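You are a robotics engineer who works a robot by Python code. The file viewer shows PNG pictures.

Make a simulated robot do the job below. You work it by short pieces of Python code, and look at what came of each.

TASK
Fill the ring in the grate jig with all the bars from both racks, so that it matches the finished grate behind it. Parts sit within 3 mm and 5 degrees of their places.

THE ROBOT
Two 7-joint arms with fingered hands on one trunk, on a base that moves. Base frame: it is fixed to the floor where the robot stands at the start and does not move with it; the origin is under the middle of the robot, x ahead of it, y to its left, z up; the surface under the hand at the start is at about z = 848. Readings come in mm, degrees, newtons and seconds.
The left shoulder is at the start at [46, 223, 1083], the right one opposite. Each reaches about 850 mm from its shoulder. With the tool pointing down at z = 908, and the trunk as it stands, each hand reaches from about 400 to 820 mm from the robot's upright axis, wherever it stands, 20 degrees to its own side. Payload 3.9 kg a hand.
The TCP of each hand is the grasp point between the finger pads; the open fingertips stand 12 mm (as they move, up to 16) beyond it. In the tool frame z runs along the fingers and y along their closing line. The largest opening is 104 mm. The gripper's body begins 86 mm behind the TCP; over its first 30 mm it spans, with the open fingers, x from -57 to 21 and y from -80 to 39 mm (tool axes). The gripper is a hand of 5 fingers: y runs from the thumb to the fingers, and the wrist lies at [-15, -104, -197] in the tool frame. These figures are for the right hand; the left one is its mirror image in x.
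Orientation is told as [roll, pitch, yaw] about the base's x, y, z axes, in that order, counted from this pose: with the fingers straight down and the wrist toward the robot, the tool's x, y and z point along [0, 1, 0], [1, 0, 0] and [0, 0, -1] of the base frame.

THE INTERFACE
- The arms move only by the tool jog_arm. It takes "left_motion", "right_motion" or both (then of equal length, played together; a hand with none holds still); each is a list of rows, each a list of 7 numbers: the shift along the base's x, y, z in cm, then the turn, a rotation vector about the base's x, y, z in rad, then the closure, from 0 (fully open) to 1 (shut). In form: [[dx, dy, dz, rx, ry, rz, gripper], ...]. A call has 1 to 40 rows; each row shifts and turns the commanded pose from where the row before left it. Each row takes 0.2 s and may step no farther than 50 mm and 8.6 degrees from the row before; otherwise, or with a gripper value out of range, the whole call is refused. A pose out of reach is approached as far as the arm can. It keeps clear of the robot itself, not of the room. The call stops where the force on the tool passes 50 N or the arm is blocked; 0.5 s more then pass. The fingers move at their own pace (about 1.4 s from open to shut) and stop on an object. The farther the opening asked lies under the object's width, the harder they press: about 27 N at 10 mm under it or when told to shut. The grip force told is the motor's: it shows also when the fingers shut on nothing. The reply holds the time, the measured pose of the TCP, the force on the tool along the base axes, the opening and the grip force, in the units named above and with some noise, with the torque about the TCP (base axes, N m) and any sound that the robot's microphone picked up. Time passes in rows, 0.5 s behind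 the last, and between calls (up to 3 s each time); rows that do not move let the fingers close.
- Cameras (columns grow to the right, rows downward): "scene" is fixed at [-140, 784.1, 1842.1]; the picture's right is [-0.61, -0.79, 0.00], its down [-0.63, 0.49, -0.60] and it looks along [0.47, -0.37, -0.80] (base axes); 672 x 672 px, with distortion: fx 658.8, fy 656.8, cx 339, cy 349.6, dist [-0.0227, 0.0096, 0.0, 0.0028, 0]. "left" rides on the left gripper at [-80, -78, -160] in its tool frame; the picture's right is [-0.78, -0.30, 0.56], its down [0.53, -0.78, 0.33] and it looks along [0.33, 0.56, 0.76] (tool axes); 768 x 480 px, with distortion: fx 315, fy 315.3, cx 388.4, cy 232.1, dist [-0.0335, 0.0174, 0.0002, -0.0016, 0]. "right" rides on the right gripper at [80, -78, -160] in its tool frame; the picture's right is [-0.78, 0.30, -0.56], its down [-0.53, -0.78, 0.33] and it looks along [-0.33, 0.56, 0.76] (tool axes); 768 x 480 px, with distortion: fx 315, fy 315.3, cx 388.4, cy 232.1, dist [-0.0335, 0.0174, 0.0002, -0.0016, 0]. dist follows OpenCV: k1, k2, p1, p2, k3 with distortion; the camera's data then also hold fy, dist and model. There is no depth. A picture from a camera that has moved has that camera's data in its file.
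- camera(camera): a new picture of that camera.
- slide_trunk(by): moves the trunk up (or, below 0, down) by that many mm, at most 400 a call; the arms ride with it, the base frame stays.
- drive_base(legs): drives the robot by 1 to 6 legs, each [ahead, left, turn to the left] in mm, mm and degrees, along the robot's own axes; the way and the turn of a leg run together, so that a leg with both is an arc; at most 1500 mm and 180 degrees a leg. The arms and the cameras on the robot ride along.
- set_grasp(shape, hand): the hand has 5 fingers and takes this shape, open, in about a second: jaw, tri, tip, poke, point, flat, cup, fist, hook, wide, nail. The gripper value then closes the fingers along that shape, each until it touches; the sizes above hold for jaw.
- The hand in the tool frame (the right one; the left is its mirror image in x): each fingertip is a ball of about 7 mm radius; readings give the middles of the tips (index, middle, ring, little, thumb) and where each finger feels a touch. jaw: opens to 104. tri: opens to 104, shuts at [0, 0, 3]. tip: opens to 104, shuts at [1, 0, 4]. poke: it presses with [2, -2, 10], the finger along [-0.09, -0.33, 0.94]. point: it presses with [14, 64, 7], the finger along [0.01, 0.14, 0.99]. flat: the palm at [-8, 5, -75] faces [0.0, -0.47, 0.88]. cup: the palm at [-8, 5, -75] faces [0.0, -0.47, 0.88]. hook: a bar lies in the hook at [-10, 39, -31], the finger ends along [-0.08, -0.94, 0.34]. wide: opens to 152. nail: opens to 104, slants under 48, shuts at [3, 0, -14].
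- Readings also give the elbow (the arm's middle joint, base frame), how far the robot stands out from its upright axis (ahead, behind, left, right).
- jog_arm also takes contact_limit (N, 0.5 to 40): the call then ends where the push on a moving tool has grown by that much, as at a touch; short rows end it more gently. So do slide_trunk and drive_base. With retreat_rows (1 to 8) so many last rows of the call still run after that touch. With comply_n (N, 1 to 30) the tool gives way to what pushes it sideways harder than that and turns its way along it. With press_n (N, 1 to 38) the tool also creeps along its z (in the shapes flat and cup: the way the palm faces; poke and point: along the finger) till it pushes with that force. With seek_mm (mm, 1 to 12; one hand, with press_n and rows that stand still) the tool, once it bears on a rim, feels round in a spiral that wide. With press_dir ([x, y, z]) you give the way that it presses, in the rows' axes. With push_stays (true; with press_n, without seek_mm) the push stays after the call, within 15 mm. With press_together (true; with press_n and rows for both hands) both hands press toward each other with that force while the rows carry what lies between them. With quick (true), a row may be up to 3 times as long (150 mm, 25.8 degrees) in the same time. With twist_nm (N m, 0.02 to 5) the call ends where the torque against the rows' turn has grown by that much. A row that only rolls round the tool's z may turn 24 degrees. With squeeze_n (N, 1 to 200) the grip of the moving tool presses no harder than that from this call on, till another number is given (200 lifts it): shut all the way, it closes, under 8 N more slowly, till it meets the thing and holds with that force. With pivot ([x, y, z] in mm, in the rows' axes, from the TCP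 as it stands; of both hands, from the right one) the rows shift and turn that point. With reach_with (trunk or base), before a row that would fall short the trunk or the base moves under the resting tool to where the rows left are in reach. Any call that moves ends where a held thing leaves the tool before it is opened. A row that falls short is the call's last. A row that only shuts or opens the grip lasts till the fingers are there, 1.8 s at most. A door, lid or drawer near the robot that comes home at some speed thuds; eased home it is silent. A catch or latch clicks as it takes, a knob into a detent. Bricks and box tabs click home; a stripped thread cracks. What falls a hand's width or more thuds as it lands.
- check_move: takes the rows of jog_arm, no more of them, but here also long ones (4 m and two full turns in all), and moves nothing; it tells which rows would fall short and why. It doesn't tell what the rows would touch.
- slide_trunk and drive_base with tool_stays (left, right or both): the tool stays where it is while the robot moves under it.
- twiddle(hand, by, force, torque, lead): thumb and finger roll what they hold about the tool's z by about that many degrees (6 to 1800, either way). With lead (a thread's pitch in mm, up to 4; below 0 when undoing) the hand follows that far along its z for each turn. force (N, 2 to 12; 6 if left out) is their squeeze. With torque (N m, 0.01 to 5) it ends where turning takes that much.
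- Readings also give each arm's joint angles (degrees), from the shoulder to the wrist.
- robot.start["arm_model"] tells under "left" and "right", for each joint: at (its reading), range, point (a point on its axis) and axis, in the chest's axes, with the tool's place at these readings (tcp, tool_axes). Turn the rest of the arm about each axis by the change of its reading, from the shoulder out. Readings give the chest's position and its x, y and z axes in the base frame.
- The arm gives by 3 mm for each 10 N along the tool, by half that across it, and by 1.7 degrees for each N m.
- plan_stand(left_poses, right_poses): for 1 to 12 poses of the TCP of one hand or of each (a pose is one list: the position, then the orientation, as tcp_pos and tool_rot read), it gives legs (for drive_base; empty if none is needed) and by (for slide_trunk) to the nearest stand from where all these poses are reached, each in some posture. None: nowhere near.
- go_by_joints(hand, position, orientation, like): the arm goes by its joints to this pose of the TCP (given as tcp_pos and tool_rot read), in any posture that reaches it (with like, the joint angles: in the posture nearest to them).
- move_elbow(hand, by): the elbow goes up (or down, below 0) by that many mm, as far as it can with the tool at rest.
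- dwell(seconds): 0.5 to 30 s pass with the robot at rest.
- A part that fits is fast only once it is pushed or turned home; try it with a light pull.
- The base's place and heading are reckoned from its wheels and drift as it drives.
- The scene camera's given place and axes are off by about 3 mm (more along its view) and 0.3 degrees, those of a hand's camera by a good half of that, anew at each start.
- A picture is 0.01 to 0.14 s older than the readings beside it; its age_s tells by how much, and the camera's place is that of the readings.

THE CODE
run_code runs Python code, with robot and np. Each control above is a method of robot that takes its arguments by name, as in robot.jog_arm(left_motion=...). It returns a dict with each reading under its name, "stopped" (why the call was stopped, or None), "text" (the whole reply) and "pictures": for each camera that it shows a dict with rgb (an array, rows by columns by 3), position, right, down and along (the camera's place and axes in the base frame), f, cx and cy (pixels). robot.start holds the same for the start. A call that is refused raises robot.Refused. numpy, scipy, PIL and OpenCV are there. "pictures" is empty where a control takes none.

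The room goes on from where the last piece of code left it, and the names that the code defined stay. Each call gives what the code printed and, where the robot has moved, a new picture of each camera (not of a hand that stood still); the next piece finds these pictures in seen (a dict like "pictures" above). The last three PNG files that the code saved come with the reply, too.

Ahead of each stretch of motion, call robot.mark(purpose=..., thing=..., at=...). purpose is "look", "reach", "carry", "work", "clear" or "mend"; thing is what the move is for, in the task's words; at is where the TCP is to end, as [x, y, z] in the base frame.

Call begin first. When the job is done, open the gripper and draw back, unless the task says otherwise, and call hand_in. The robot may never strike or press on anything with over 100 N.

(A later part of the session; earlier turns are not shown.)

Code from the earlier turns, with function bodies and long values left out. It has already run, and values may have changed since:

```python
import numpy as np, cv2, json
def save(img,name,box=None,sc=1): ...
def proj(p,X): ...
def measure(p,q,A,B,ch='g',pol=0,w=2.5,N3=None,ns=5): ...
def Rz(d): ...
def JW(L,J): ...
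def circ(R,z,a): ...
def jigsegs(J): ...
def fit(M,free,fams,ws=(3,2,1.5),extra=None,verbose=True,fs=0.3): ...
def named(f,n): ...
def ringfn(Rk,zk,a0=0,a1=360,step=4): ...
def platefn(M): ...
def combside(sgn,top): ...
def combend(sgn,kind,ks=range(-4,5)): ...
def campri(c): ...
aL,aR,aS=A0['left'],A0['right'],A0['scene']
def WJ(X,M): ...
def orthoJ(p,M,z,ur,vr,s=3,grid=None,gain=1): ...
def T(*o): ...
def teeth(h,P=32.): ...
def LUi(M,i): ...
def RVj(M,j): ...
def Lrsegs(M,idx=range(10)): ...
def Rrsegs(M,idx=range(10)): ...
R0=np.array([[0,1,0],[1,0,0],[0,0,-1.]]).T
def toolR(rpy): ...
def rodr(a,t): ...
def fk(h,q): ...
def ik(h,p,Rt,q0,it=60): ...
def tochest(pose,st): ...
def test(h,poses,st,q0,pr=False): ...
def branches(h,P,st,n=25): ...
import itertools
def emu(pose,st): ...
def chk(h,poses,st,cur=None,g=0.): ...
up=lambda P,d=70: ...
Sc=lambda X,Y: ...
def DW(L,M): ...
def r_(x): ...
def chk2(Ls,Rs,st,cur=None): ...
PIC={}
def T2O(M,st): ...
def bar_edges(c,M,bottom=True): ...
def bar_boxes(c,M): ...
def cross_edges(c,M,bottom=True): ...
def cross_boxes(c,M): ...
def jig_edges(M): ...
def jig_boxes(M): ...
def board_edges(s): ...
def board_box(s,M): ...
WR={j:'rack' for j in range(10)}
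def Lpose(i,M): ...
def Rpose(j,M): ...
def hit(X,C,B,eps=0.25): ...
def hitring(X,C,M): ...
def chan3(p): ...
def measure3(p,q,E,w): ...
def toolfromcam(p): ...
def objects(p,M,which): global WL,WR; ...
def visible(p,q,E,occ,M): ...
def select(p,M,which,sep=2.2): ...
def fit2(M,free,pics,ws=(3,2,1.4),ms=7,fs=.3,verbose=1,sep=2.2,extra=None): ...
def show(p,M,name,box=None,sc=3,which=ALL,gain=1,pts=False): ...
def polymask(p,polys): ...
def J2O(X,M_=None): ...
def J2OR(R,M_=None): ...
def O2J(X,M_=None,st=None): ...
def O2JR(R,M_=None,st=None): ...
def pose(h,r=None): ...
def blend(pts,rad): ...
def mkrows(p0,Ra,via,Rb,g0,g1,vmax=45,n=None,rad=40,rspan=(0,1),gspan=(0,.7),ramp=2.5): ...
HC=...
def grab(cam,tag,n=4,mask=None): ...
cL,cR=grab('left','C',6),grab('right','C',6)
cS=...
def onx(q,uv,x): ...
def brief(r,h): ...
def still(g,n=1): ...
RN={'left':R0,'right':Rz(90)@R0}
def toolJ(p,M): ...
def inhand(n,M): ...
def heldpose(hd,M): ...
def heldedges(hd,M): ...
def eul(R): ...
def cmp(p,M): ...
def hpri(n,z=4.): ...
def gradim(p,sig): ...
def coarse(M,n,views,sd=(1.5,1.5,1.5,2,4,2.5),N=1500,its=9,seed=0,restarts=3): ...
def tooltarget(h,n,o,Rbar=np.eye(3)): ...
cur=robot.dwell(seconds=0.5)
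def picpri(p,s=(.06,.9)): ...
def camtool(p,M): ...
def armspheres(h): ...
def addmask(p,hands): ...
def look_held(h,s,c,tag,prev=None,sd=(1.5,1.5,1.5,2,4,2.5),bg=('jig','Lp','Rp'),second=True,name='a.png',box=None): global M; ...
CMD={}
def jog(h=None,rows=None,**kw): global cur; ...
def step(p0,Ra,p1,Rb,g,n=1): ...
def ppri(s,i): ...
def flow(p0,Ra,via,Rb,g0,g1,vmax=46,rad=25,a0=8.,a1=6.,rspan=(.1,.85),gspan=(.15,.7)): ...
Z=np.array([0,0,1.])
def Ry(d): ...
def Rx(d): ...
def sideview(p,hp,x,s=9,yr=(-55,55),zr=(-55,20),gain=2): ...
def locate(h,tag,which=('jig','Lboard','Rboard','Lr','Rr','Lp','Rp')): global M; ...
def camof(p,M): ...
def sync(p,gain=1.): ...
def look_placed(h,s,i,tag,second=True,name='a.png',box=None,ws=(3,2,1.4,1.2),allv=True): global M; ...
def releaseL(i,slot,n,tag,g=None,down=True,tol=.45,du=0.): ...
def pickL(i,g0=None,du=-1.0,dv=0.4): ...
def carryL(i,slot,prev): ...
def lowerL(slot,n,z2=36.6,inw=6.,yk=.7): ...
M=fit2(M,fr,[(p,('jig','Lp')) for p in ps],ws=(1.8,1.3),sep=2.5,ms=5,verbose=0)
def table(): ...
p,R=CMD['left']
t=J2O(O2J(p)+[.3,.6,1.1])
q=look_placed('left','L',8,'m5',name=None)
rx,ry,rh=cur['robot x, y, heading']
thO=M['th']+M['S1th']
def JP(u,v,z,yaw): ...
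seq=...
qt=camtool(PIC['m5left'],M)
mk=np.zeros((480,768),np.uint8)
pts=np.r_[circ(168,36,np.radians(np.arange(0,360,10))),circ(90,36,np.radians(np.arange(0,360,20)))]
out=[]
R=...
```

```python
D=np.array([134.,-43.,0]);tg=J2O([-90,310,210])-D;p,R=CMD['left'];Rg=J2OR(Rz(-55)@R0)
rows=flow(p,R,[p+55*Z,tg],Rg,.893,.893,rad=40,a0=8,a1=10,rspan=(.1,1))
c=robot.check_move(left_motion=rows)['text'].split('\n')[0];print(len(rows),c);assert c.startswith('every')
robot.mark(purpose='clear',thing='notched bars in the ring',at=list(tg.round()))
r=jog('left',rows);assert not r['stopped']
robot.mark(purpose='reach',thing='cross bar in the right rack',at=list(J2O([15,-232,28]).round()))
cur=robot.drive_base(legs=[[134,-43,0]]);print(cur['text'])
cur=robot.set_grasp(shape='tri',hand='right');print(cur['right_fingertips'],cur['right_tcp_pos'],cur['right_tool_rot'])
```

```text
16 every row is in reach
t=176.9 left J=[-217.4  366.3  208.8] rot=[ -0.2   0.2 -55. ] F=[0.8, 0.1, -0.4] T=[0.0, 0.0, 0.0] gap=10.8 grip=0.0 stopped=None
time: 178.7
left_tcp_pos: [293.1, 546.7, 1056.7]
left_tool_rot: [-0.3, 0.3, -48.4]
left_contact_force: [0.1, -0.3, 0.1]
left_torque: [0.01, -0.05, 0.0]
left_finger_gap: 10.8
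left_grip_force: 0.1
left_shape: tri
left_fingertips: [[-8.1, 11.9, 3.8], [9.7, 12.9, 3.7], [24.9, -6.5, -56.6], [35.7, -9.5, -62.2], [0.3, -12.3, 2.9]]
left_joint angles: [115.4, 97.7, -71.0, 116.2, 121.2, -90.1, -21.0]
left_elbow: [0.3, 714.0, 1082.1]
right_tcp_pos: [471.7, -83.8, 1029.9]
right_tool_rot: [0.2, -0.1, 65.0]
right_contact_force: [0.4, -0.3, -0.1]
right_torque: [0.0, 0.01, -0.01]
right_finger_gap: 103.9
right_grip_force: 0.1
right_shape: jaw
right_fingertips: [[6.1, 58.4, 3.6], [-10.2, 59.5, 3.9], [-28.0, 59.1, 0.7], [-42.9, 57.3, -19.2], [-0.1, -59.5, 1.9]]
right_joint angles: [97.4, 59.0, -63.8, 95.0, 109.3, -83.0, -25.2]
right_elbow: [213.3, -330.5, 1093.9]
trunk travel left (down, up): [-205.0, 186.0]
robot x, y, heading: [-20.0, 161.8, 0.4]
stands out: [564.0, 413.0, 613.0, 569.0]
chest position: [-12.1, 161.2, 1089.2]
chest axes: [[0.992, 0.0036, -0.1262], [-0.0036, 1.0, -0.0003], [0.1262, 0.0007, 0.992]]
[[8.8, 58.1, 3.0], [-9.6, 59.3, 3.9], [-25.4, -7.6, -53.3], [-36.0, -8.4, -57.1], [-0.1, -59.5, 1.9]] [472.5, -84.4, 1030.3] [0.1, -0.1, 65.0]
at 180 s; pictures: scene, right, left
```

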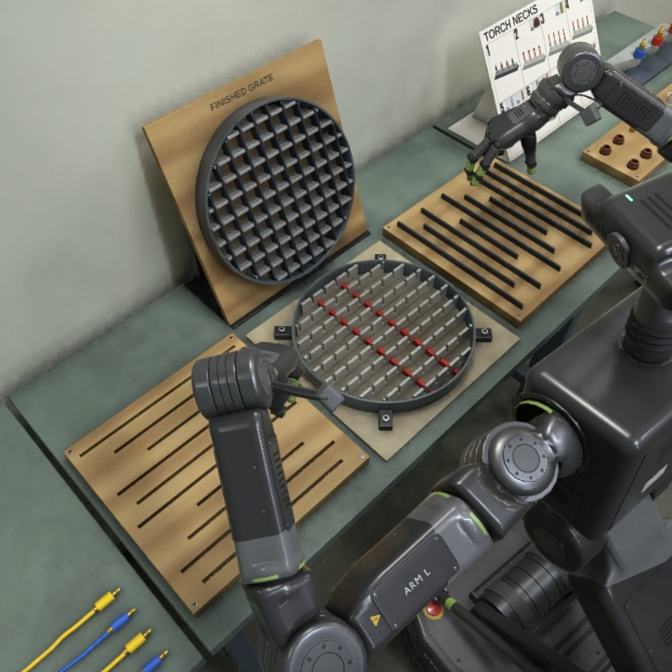

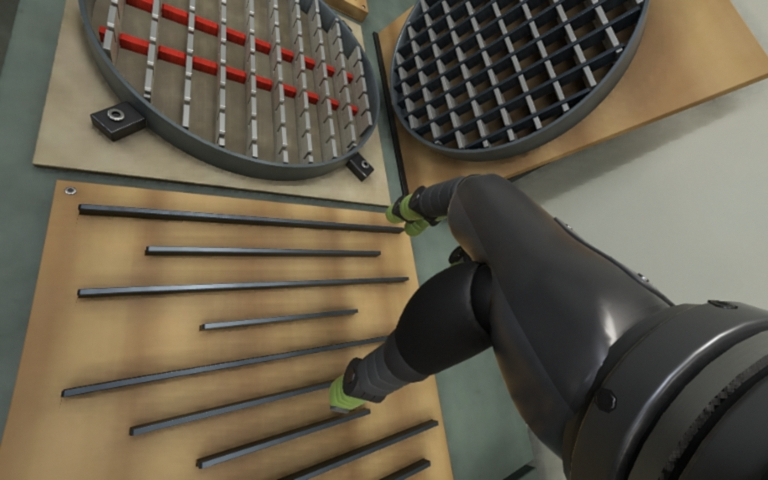

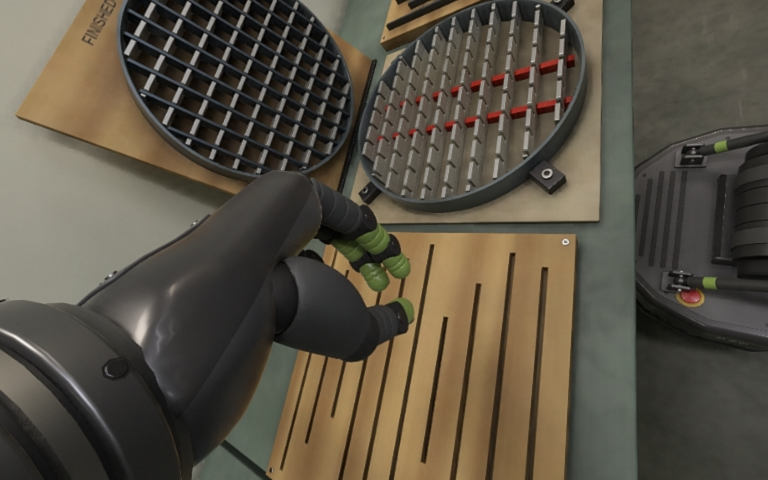

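```python
ST=2
for k in('x','y','th','z'):M['S2'+k]=M['S1'+k]
nL=grab('left','N',6);addmask(nL,['right']);nR=grab('right','N',6);addmask(nR,['left'])
M4=fit2(M,dict(S2x=(0,8),S2y=(0,8),S2th=(0,1)),[(nL,('jig','Lboard','Rboard')),(nR,('jig','Lboard','Rboard'))],ws=(8,6,4,3,2),sep=6)
show(nL,M4,'a.png',(330,0,640,260),4);show(nR,M4,'b.png',(0,0,480,480),2.6)
```

```text
S2x=-0.78(0.05) S2y=3.33(0.07) S2th=0.13(0.02)
Nleft n=81 mad=0.26 | Nright n=85 mad=0.27
at 180 s; pictures: a.png, b.png
```

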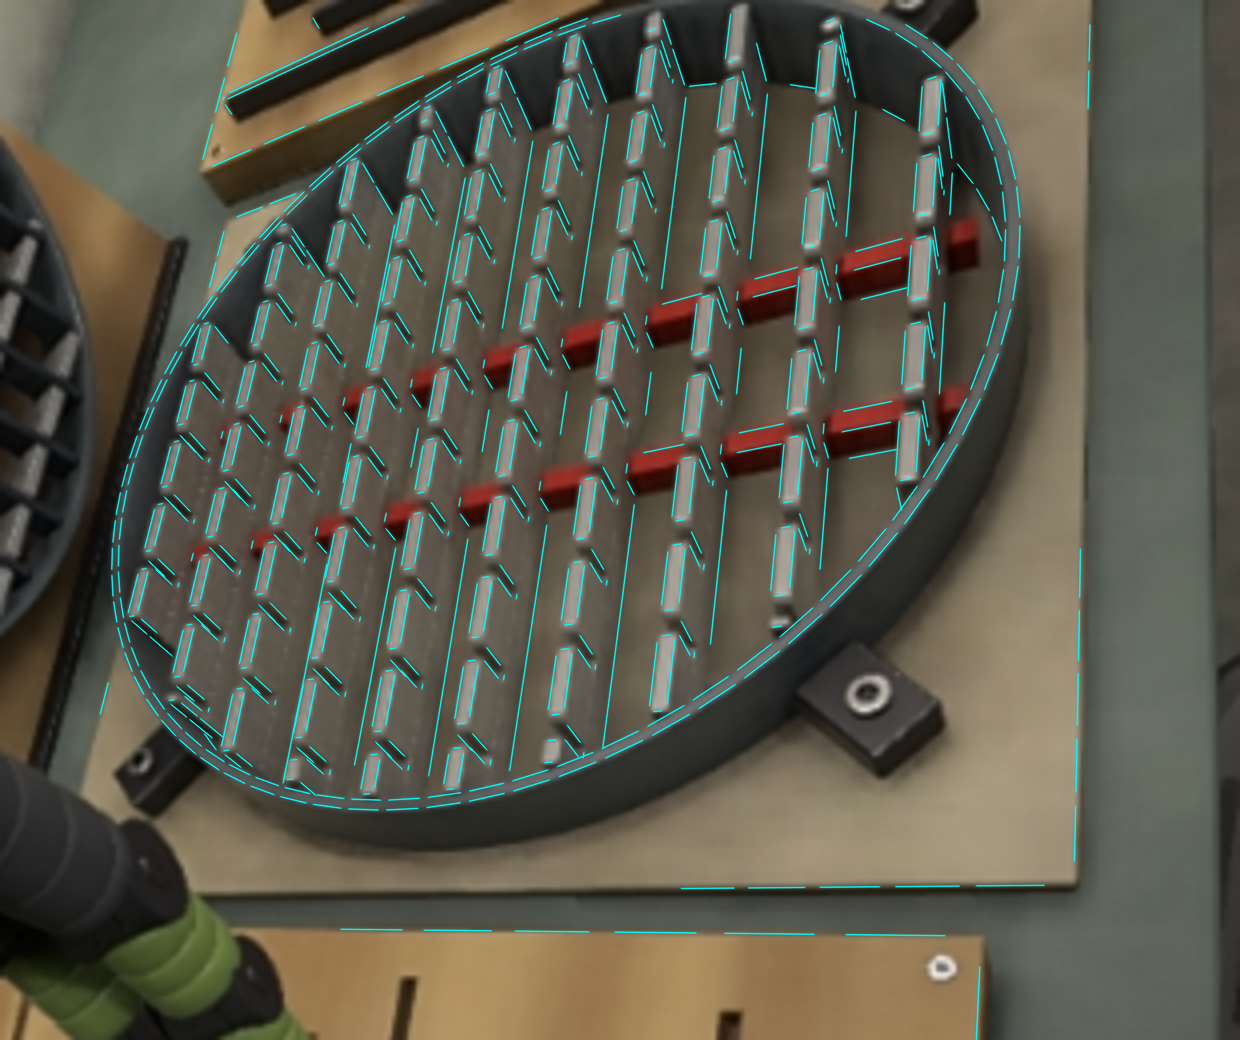

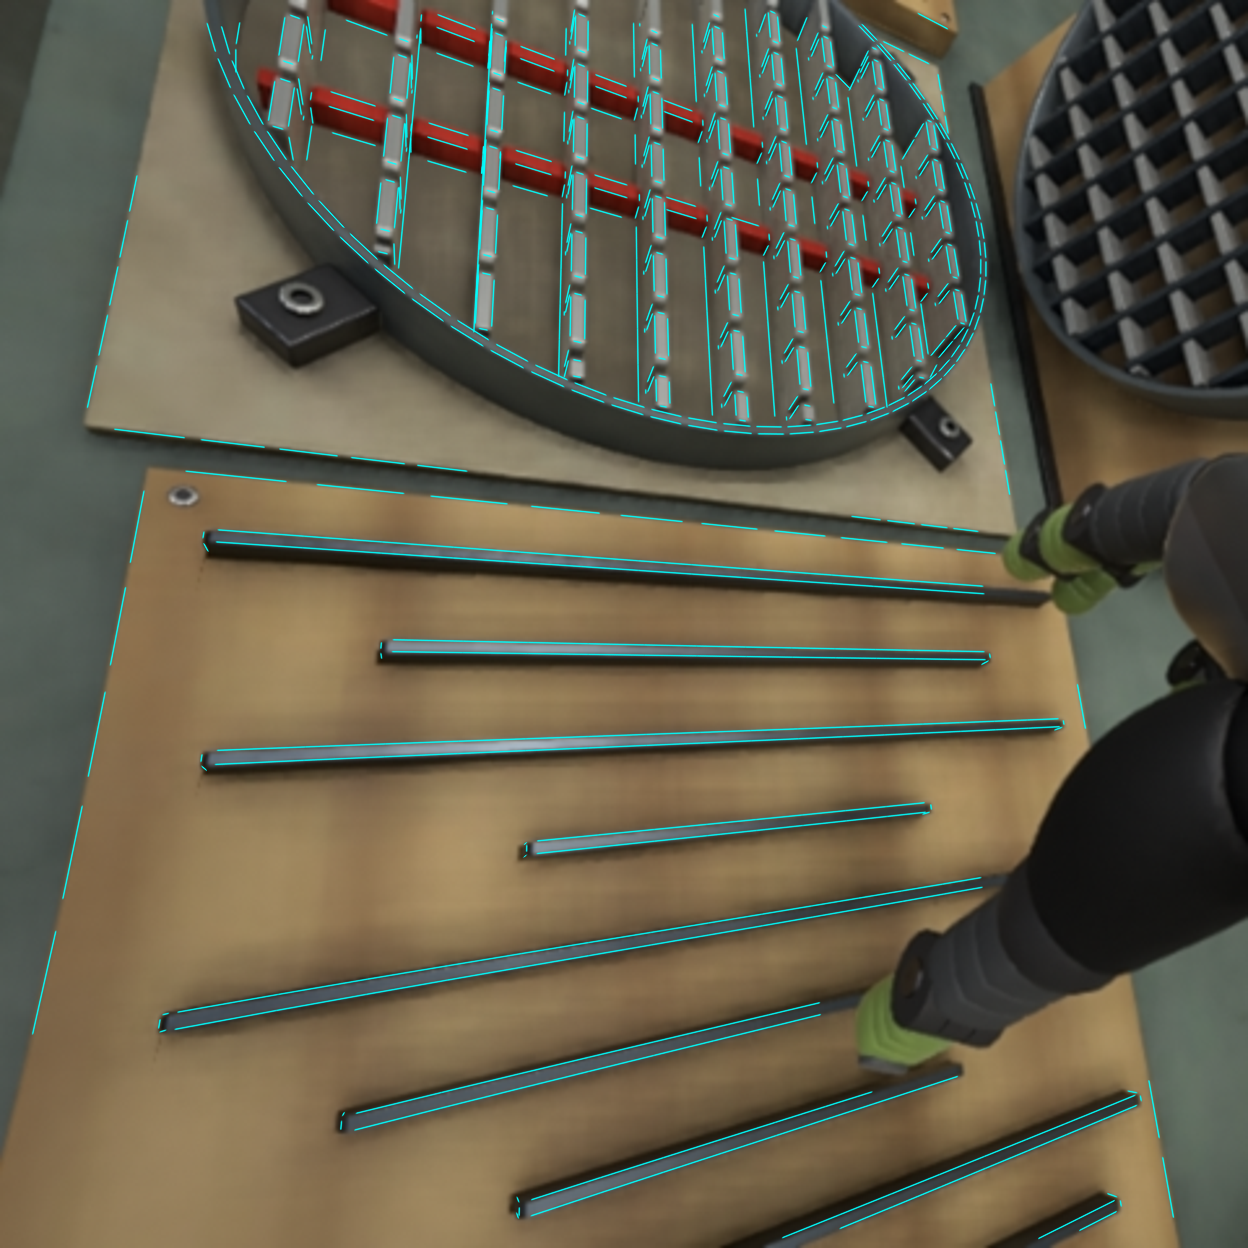

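```python
M=M4
fr=dict(S2x=(None,3),S2y=(None,3),S2th=(None,.5),S2z=(0,.3));fr.update({k:(None,1) for k in'Ru Rv Rz Rb RP tc cA cB cC cD cE'.split()})
ps=[nL,nR,cR,aR]
for p in ps:fr.update(picpri(p))
M=fit2(M,fr,[(p,('jig','Lboard','Rboard','Rr','Lp')) for p in ps+[cS]],ws=(2.2,1.5),sep=2.5)
M['Hc']=20.
CMD['right']=pose('right');sync(nR)
RR0=RN['right']
p,R=CMD['right'];tj=np.array([M['Ru'],RVj(M,0),M['Rz']+16]);tg=J2O(tj);Rg=J2OR(RR0)
rows=flow(p,R,[tg+50*Z,tg],Rg,0,.87,rad=30,a0=8,a1=5,rspan=(0,.85),gspan=(0,.5))
c=robot.check_move(right_motion=rows)['text'].split('\n')[0];print(len(rows),c);assert c.startswith('every')
r=jog('right',rows+still(.87,1));print(r['right_fingertips'],r['right_joint angles'])
q=locate('right','R0');sync(q)
show(q,M,'a.png',(0,0,520,480),2.4,gain=1.2)
```

```text
S2x=-1.29(0.64) S2y=2.83(0.64) S2th=0.15(0.04) S2z=0.05(0.27) Ru=14.83(0.11) Rv=-385.21(0.08) Rz=29.66(0.17) Rb=16.47(0.12) RP=34.05(0.02) tc=3.93(0.05) cA=162.82(0.16) cB=155.73(0.15) cC=142.14(0.21) cD=118.03(0.15) cE=75.73(0.18)
Nleft n=481 mad=0.16 | Nright n=571 mad=0.17 | Cright n=373 mad=0.14 | Aright n=311 mad=0.14 | Cscene n=335 mad=0.10
vision - cmd [-1.57  1.18  0.74] [-0.21  0.04 -0.11]
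11 every row is in reach
t=182.2 right J=[  15.1 -232.4   45.9] rot=[-0.1 -0.2 90. ] F=[0.1, 0.1, 0.4] T=[0.0, -0.01, -0.01] gap=13.1 grip=0.1 stopped=None
[[9.3, 14.7, 3.8], [-8.0, 13.5, 3.4], [-24.6, -7.7, -55.7], [-37.0, -7.5, -62.2], [0.4, -14.7, 2.5]] [83.1, 47.1, -68.5, 96.4, 109.6, -77.2, -49.7]
R0right vision tool [  13.48 -232.29   46.15] [ 0.1  -0.03 -0.11] minus reading [-1.63  0.1   0.27] [-0.1   0.07 -0.14]
vision - cmd [-1.35 -0.3   0.49] [ 0.1  -0.03 -0.11]
at 182 s; pictures: scene, right, a.png
```

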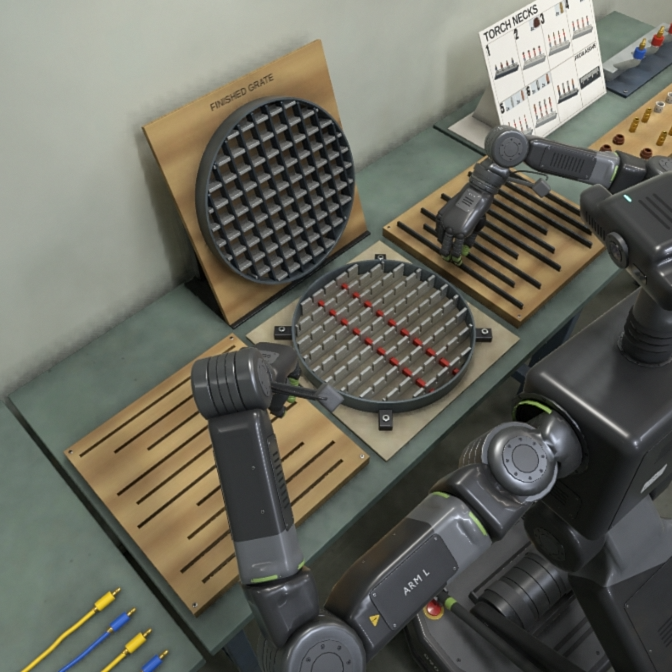

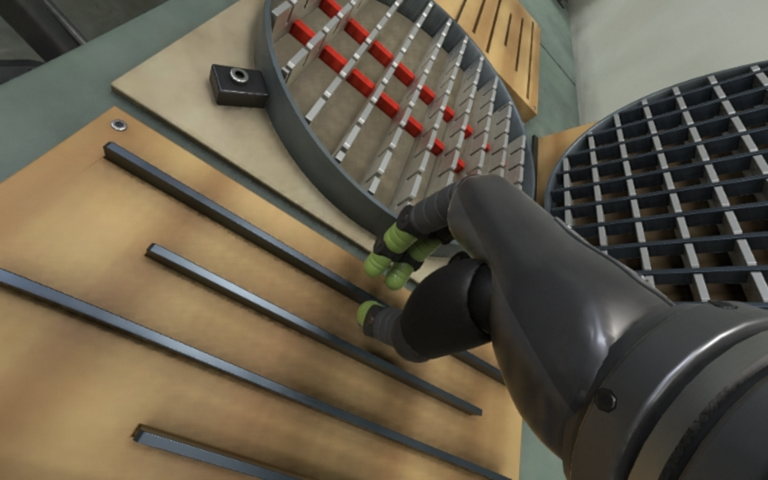

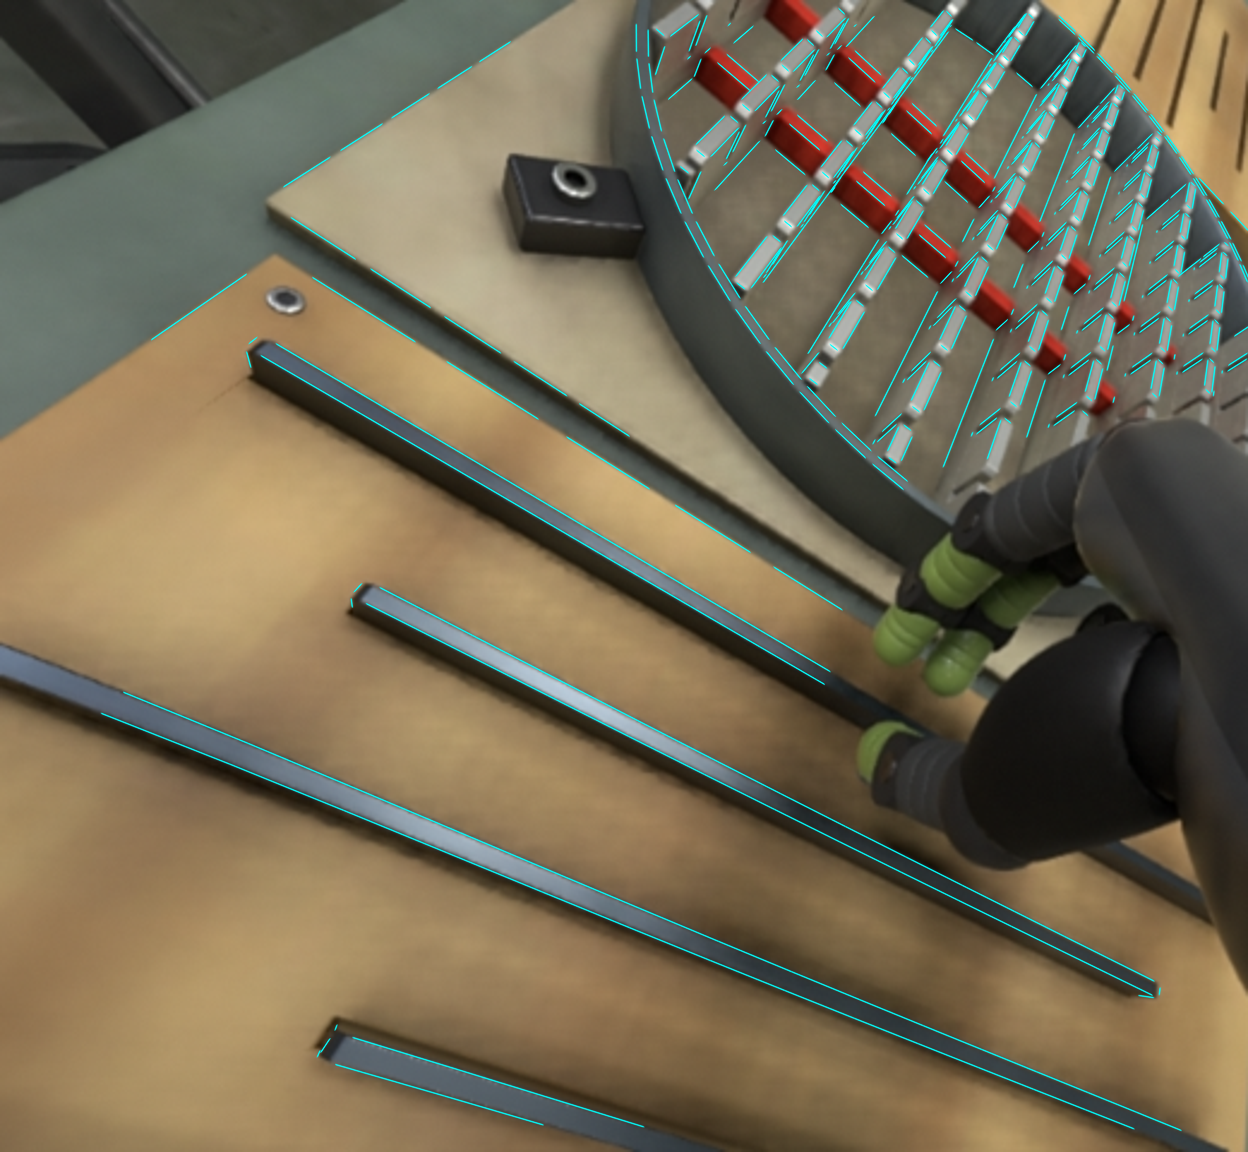

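```python
p,R=CMD['right'];tj=np.array([M['Ru'],RVj(M,0)-.6,27.6]);tg=J2O(tj)
robot.mark(purpose='reach',thing='cross bar in the right rack',at=list(tg.round()))
r=jog('right',step(p,R,tg+6*Z,Rg,.87,3)+step(tg+6*Z,Rg,tg,Rg,.87,2),contact_limit=3)
q=locate('right','R1');sync(q,.8)
save(np.clip(q['rgb'][220:340,315:435]*1.7,0,255),'c.png',None,5)
```

```text
t=183.5 right J=[  17.2 -231.7   27.4] rot=[-0.1 -0.2 90. ] F=[-0.3, -1.0, 2.0] T=[0.01, 0.05, -0.03] gap=13.1 grip=0.0 stopped=None
   ! right_touch: [-, -, -, -, [4.3, -18.5, 12.8]]
R1right vision tool [  15.78 -232.2    28.67] [ 0.07 -0.06 -0.14] minus reading [-1.42 -0.48  1.29] [-0.13  0.04 -0.17]
vision - cmd [0.94 0.39 1.07] [ 0.07 -0.06 -0.14]
at 184 s; pictures: scene, right, c.png
```

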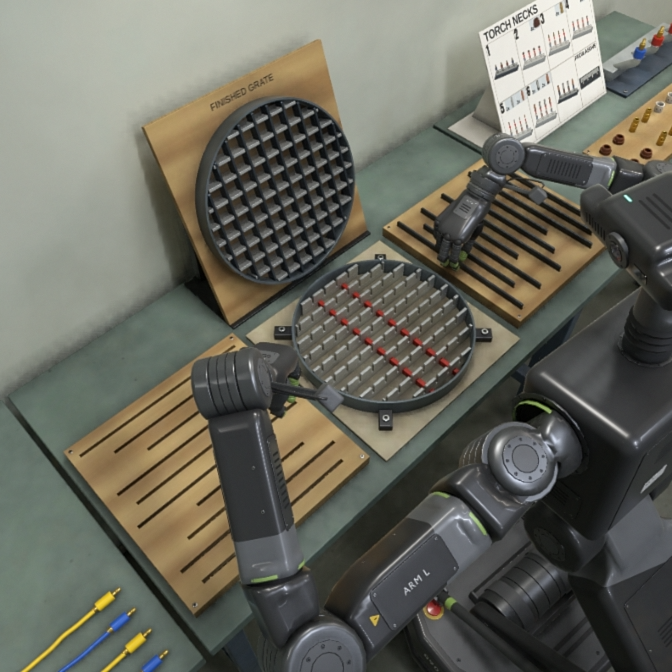

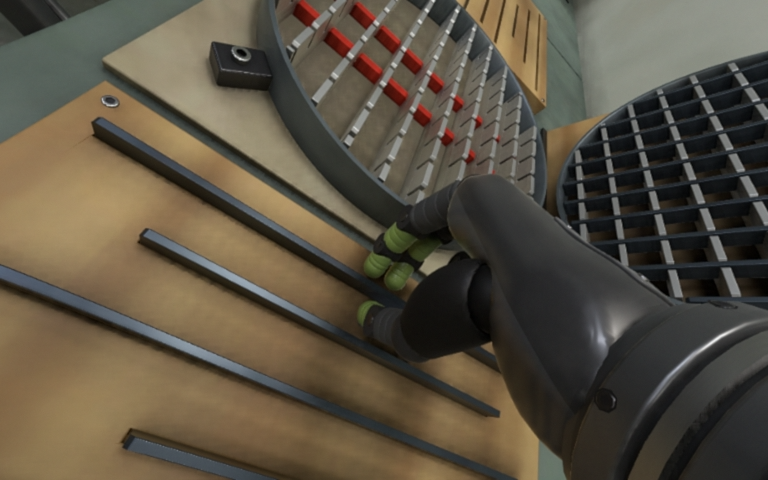

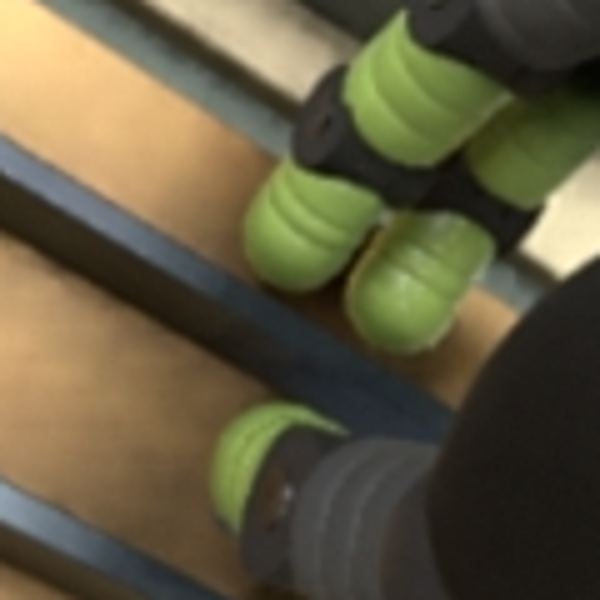

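```python
SQ=14
r=jog('right',still(.968,1)+still(1,1),squeeze_n=SQ);print(r['right_fingertips'])
assert not r['stopped']
q=locate('right','R2');sync(q,.5)
p,R=CMD['right']
robot.mark(purpose='carry',thing='cross bar',at=list(J2O([0,-16,44]).round()))
r=jog('right',flow(p,R,[p+42*Z],R,1,1,a0=3.5,a1=6));WR[0]='hand';print(r['right_fingertips'])
M.update(HQu=0,HQv=.5,HQz=.8,HQa=-2,HQb=0,HQc=0)
def hpri(n,z=4.):return {f'H{n}u':(0,3),f'H{n}v':(0,3),f'H{n}z':(z,2),f'H{n}a':(0,4),f'H{n}b':(0,4),f'H{n}c':(0,3)}
q=look_held('right','R','A','R3','Q',sd=(2,2,1.5,5,2,3),bg=('jig','Lp','Rp','Rr','Rboard'),second=False,box=(0,0,520,480));sync(q)
```

```text
t=184.8 right J=[  16.1 -233.8   26.9] rot=[ 0.  -0.1 90.1] F=[0.2, -0.3, 0.9] T=[0.02, 0.01, 0.03] gap=5.0 grip=14.1 stopped=None
   ! left_mean force: [0.13, 0.07, 0.02]
   ! right_mean force: [0.04, -0.23, 0.64]
   ! right_touch: [[8.2, 2.7, 3.5], [-9.3, 2.5, 2.9], -, -, [0.4, -0.7, 1.5]]
[[7.6, 8.2, 3.0], [-8.6, 7.6, 2.5], [-24.9, -7.5, -61.5], [-35.9, -8.3, -67.5], [-0.7, -6.7, 2.3]]
R2right vision tool [  15.63 -232.     27.13] [-0.11 -0.04  0.16] minus reading [-0.42  1.8   0.25] [-0.21 -0.04  0.03]
vision - cmd [ 0.05  0.28 -1.33] [-0.17  0.01  0.27]
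t=186.9 right J=[  17.6 -232.8   67.5] rot=[ 0.  -0.1 90.1] F=[-0.1, 0.9, -2.4] T=[0.0, -0.03, -0.01] gap=4.2 grip=13.9 stopped=None
   ! right_touch: [[8.1, 3.3, 2.8], [-9.1, 2.5, 3.1], -, -, [-0.2, -1.7, 2.4]]
[[7.6, 8.2, 3.0], [-8.6, 7.6, 2.5], [-25.5, -5.2, -65.4], [-37.7, -6.1, -71.9], [-0.7, -6.7, 2.3]]
coarse [(28.3, [0.6, 1.7, 1.3, -3.3, 0.7, -1.0]), (28.3, [0.7, 1.6, 1.4, -3.3, 0.7, -1.0])] of 45
HR3u=0.23(1.43) HR3v=1.60(0.82) HR3z=1.50(1.65) HR3a=-3.40(0.48) HR3b=0.68(0.91) HR3c=-1.05(0.45)
R3right n=435 mad=0.22
R3right vision tool [  16.6  -231.48   67.45] [-0.1   0.07  0.18] minus reading [-0.98  1.29 -0.03] [-0.2   0.07  0.04]
BAR in jig: o [  16.82 -229.87   68.95] rot [-3.5   0.74 -0.88]
vision - cmd [ 0.99  0.66 -2.34] [-0.08  0.11  0.15]
at 187 s; pictures: scene, right, a.png
```

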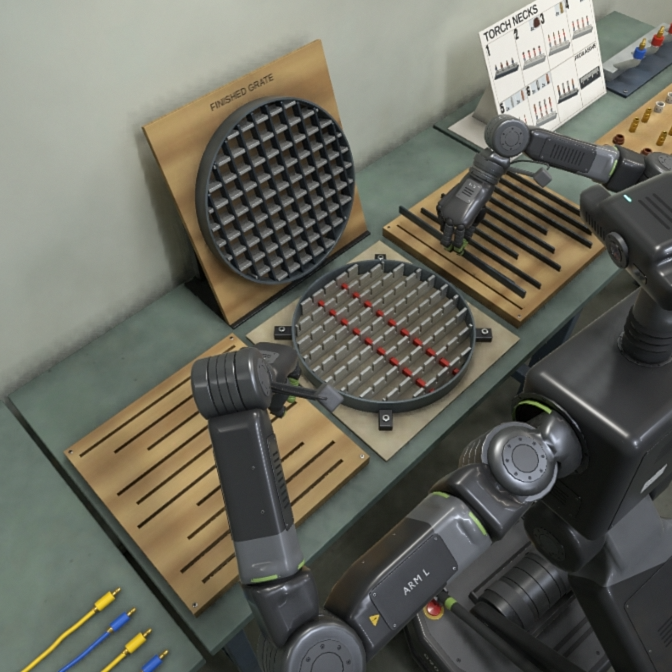

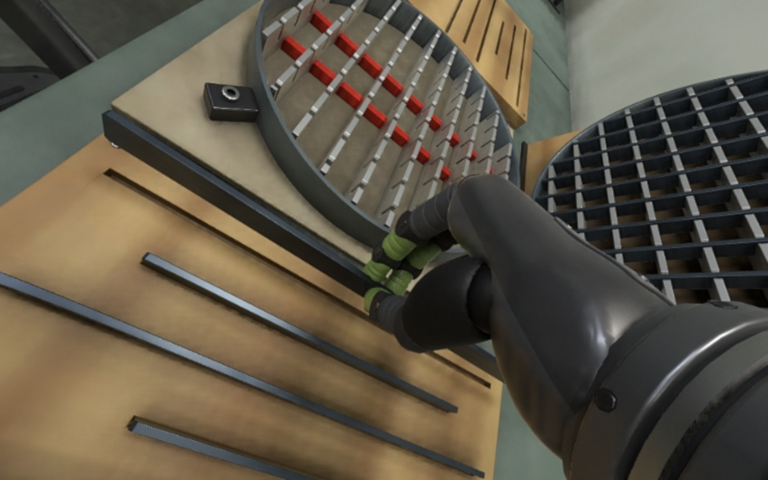

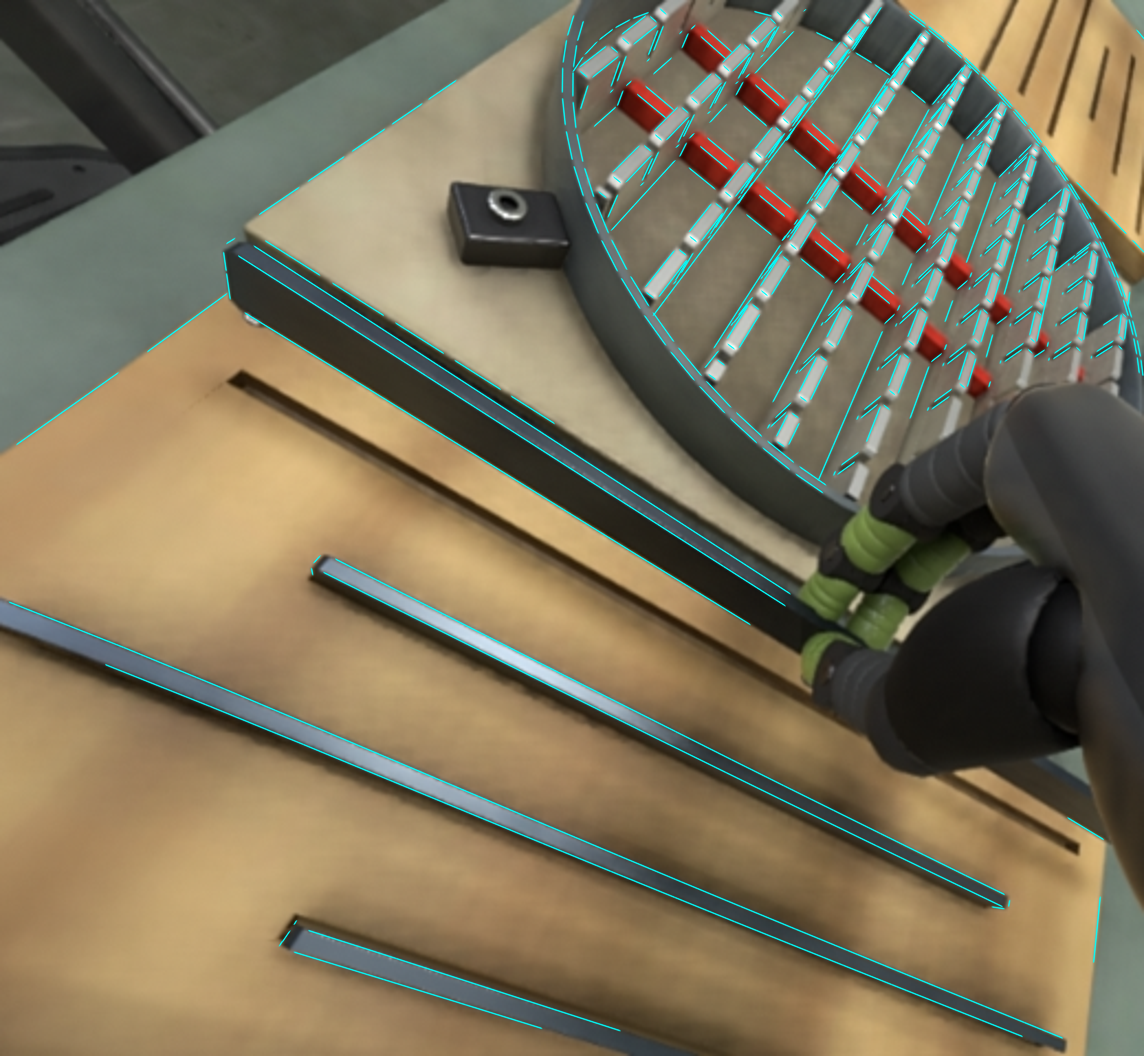

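```python
def carryR(j,slot,prev,lift=True):
    p,R=CMD['right'];tg,Rg=tooltarget('right',prev,[0,slot,64]);zt=tg[2]+16
    via=[np.r_[p[:2],zt],np.r_[tg[:2],zt],tg] if lift else [p*.7+tg*.3+10*Z,np.r_[tg[:2],zt-4],tg]
    rows=flow(p,R,via,Rg,1,1,rad=22,a0=6.,a1=5.,vmax=42,rspan=(.15,.75))+still(1,3)
    c=robot.check_move(right_motion=rows)['text'].split('\n')[0];assert c.startswith('every'),c
    robot.mark(purpose='carry',thing='cross bar',at=list((tg-18*Z).round()))
    r=jog('right',rows);WR[j]='hand';print(r['right_joint angles'])
def views3(tag,hd=None):
    p=grab('right',tag,4);addmask(p,['left']);p2=grab('left',tag,4);addmask(p2,['right']);p3=grab('scene',tag,4);addmask(p3,['left','right'])
    vs=[p,p2,p3]
    if hd:
        for v in vs:v['held']=[hd]
    fr={};fr.update(picpri(p,(.15,1.3)));fr.update(picpri(p2,(.15,1.3)));fr.update(picpri(p3,(.02,.3)))
    for v in(p2,p3):
        last=LAST.get(v['cam'])
        if last:
            for i in range(6):M[f"{v['id']}_{i}"]=0.
    return vs,fr
LAST={}
def lookR(c,tag,prev,sd=(2,2,1.5,4,2,3),imgs=True):
    global M
    hd=dict(s='R',c=c,n=tag,p=tag+'right');vs,fr=views3(tag,hd);bg=('jig','Lp','Rp')
    for k in'uvzabc':M[f'H{tag}{k}']=M.get(f'H{prev}{k}',0.)
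    M=fit2(M,fr,[(v,bg) for v in vs],ws=(3.5,2.5,1.6),sep=2.5,verbose=0)
    M=coarse(M,tag,vs,sd=sd,restarts=2)
    pri={k:(M[k],v[1]) for k,v in hpri(tag).items()}
    M=fit2(M,dict(pri,**fr),[(v,bg+('held',)) for v in vs],ws=(1.8,1.3),sep=2.2,ms=5)
    R,o=heldpose(hd,M);print('BAR in jig: o',o.round(2),'rot',eul(R).round(2))
    if imgs:
        show(vs[0],M,'a.png',(20,20,530,480),2.1,gain=1.25,which=('held','Rp'));show(vs[1],M,'b.png',(340,0,620,230),3.6,gain=1.25,which=('held','Rp'))
    return vs[0]
carryR(0,-16,'R3',lift=False)
sync(lookR('A','a0','R3'),.7)
```

```text
t=190.2 right J=[  0.3 -18.7  62.6] rot=[-0.8 -3.4 91.2] F=[0.4, 0.0, -2.2] T=[0.01, -0.05, -0.01] gap=4.3 grip=14.5 stopped=None
   ! left_mean force: [-0.03, -0.07, 0.32]
   ! right_mean force: [-0.37, -0.04, -2.07]
   ! right_touch: [[9.2, 3.7, 2.9], [-9.4, 2.9, 3.1], -, -, [-0.4, -1.3, 1.5]]
[87.3, 21.3, -73.8, 96.6, 98.4, -66.2, -26.2]
coarse [(106.9, [-0.2, 1.1, 2.4, -5.2, 1.1, 0.6]), (106.9, [-0.1, 1.1, 2.5, -4.7, 1.0, 0.6])] of 209
Ha0u=-0.48(0.12) Ha0v=0.80(0.11) Ha0z=3.25(0.17) Ha0a=-3.79(0.29) Ha0b=0.96(0.09) Ha0c=0.58(0.05)
a0right n=437 mad=0.26 | a0left n=466 mad=0.16 | a0scene n=394 mad=0.16
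BAR in jig: o [ -0.84 -16.98  66.28] rot [-0.5   0.14  1.78]
vision - cmd [-0.12 -0.07  0.6 ] [-0.1  -0.08  0.15]
at 190 s; pictures: scene, right, a.png, b.png
```

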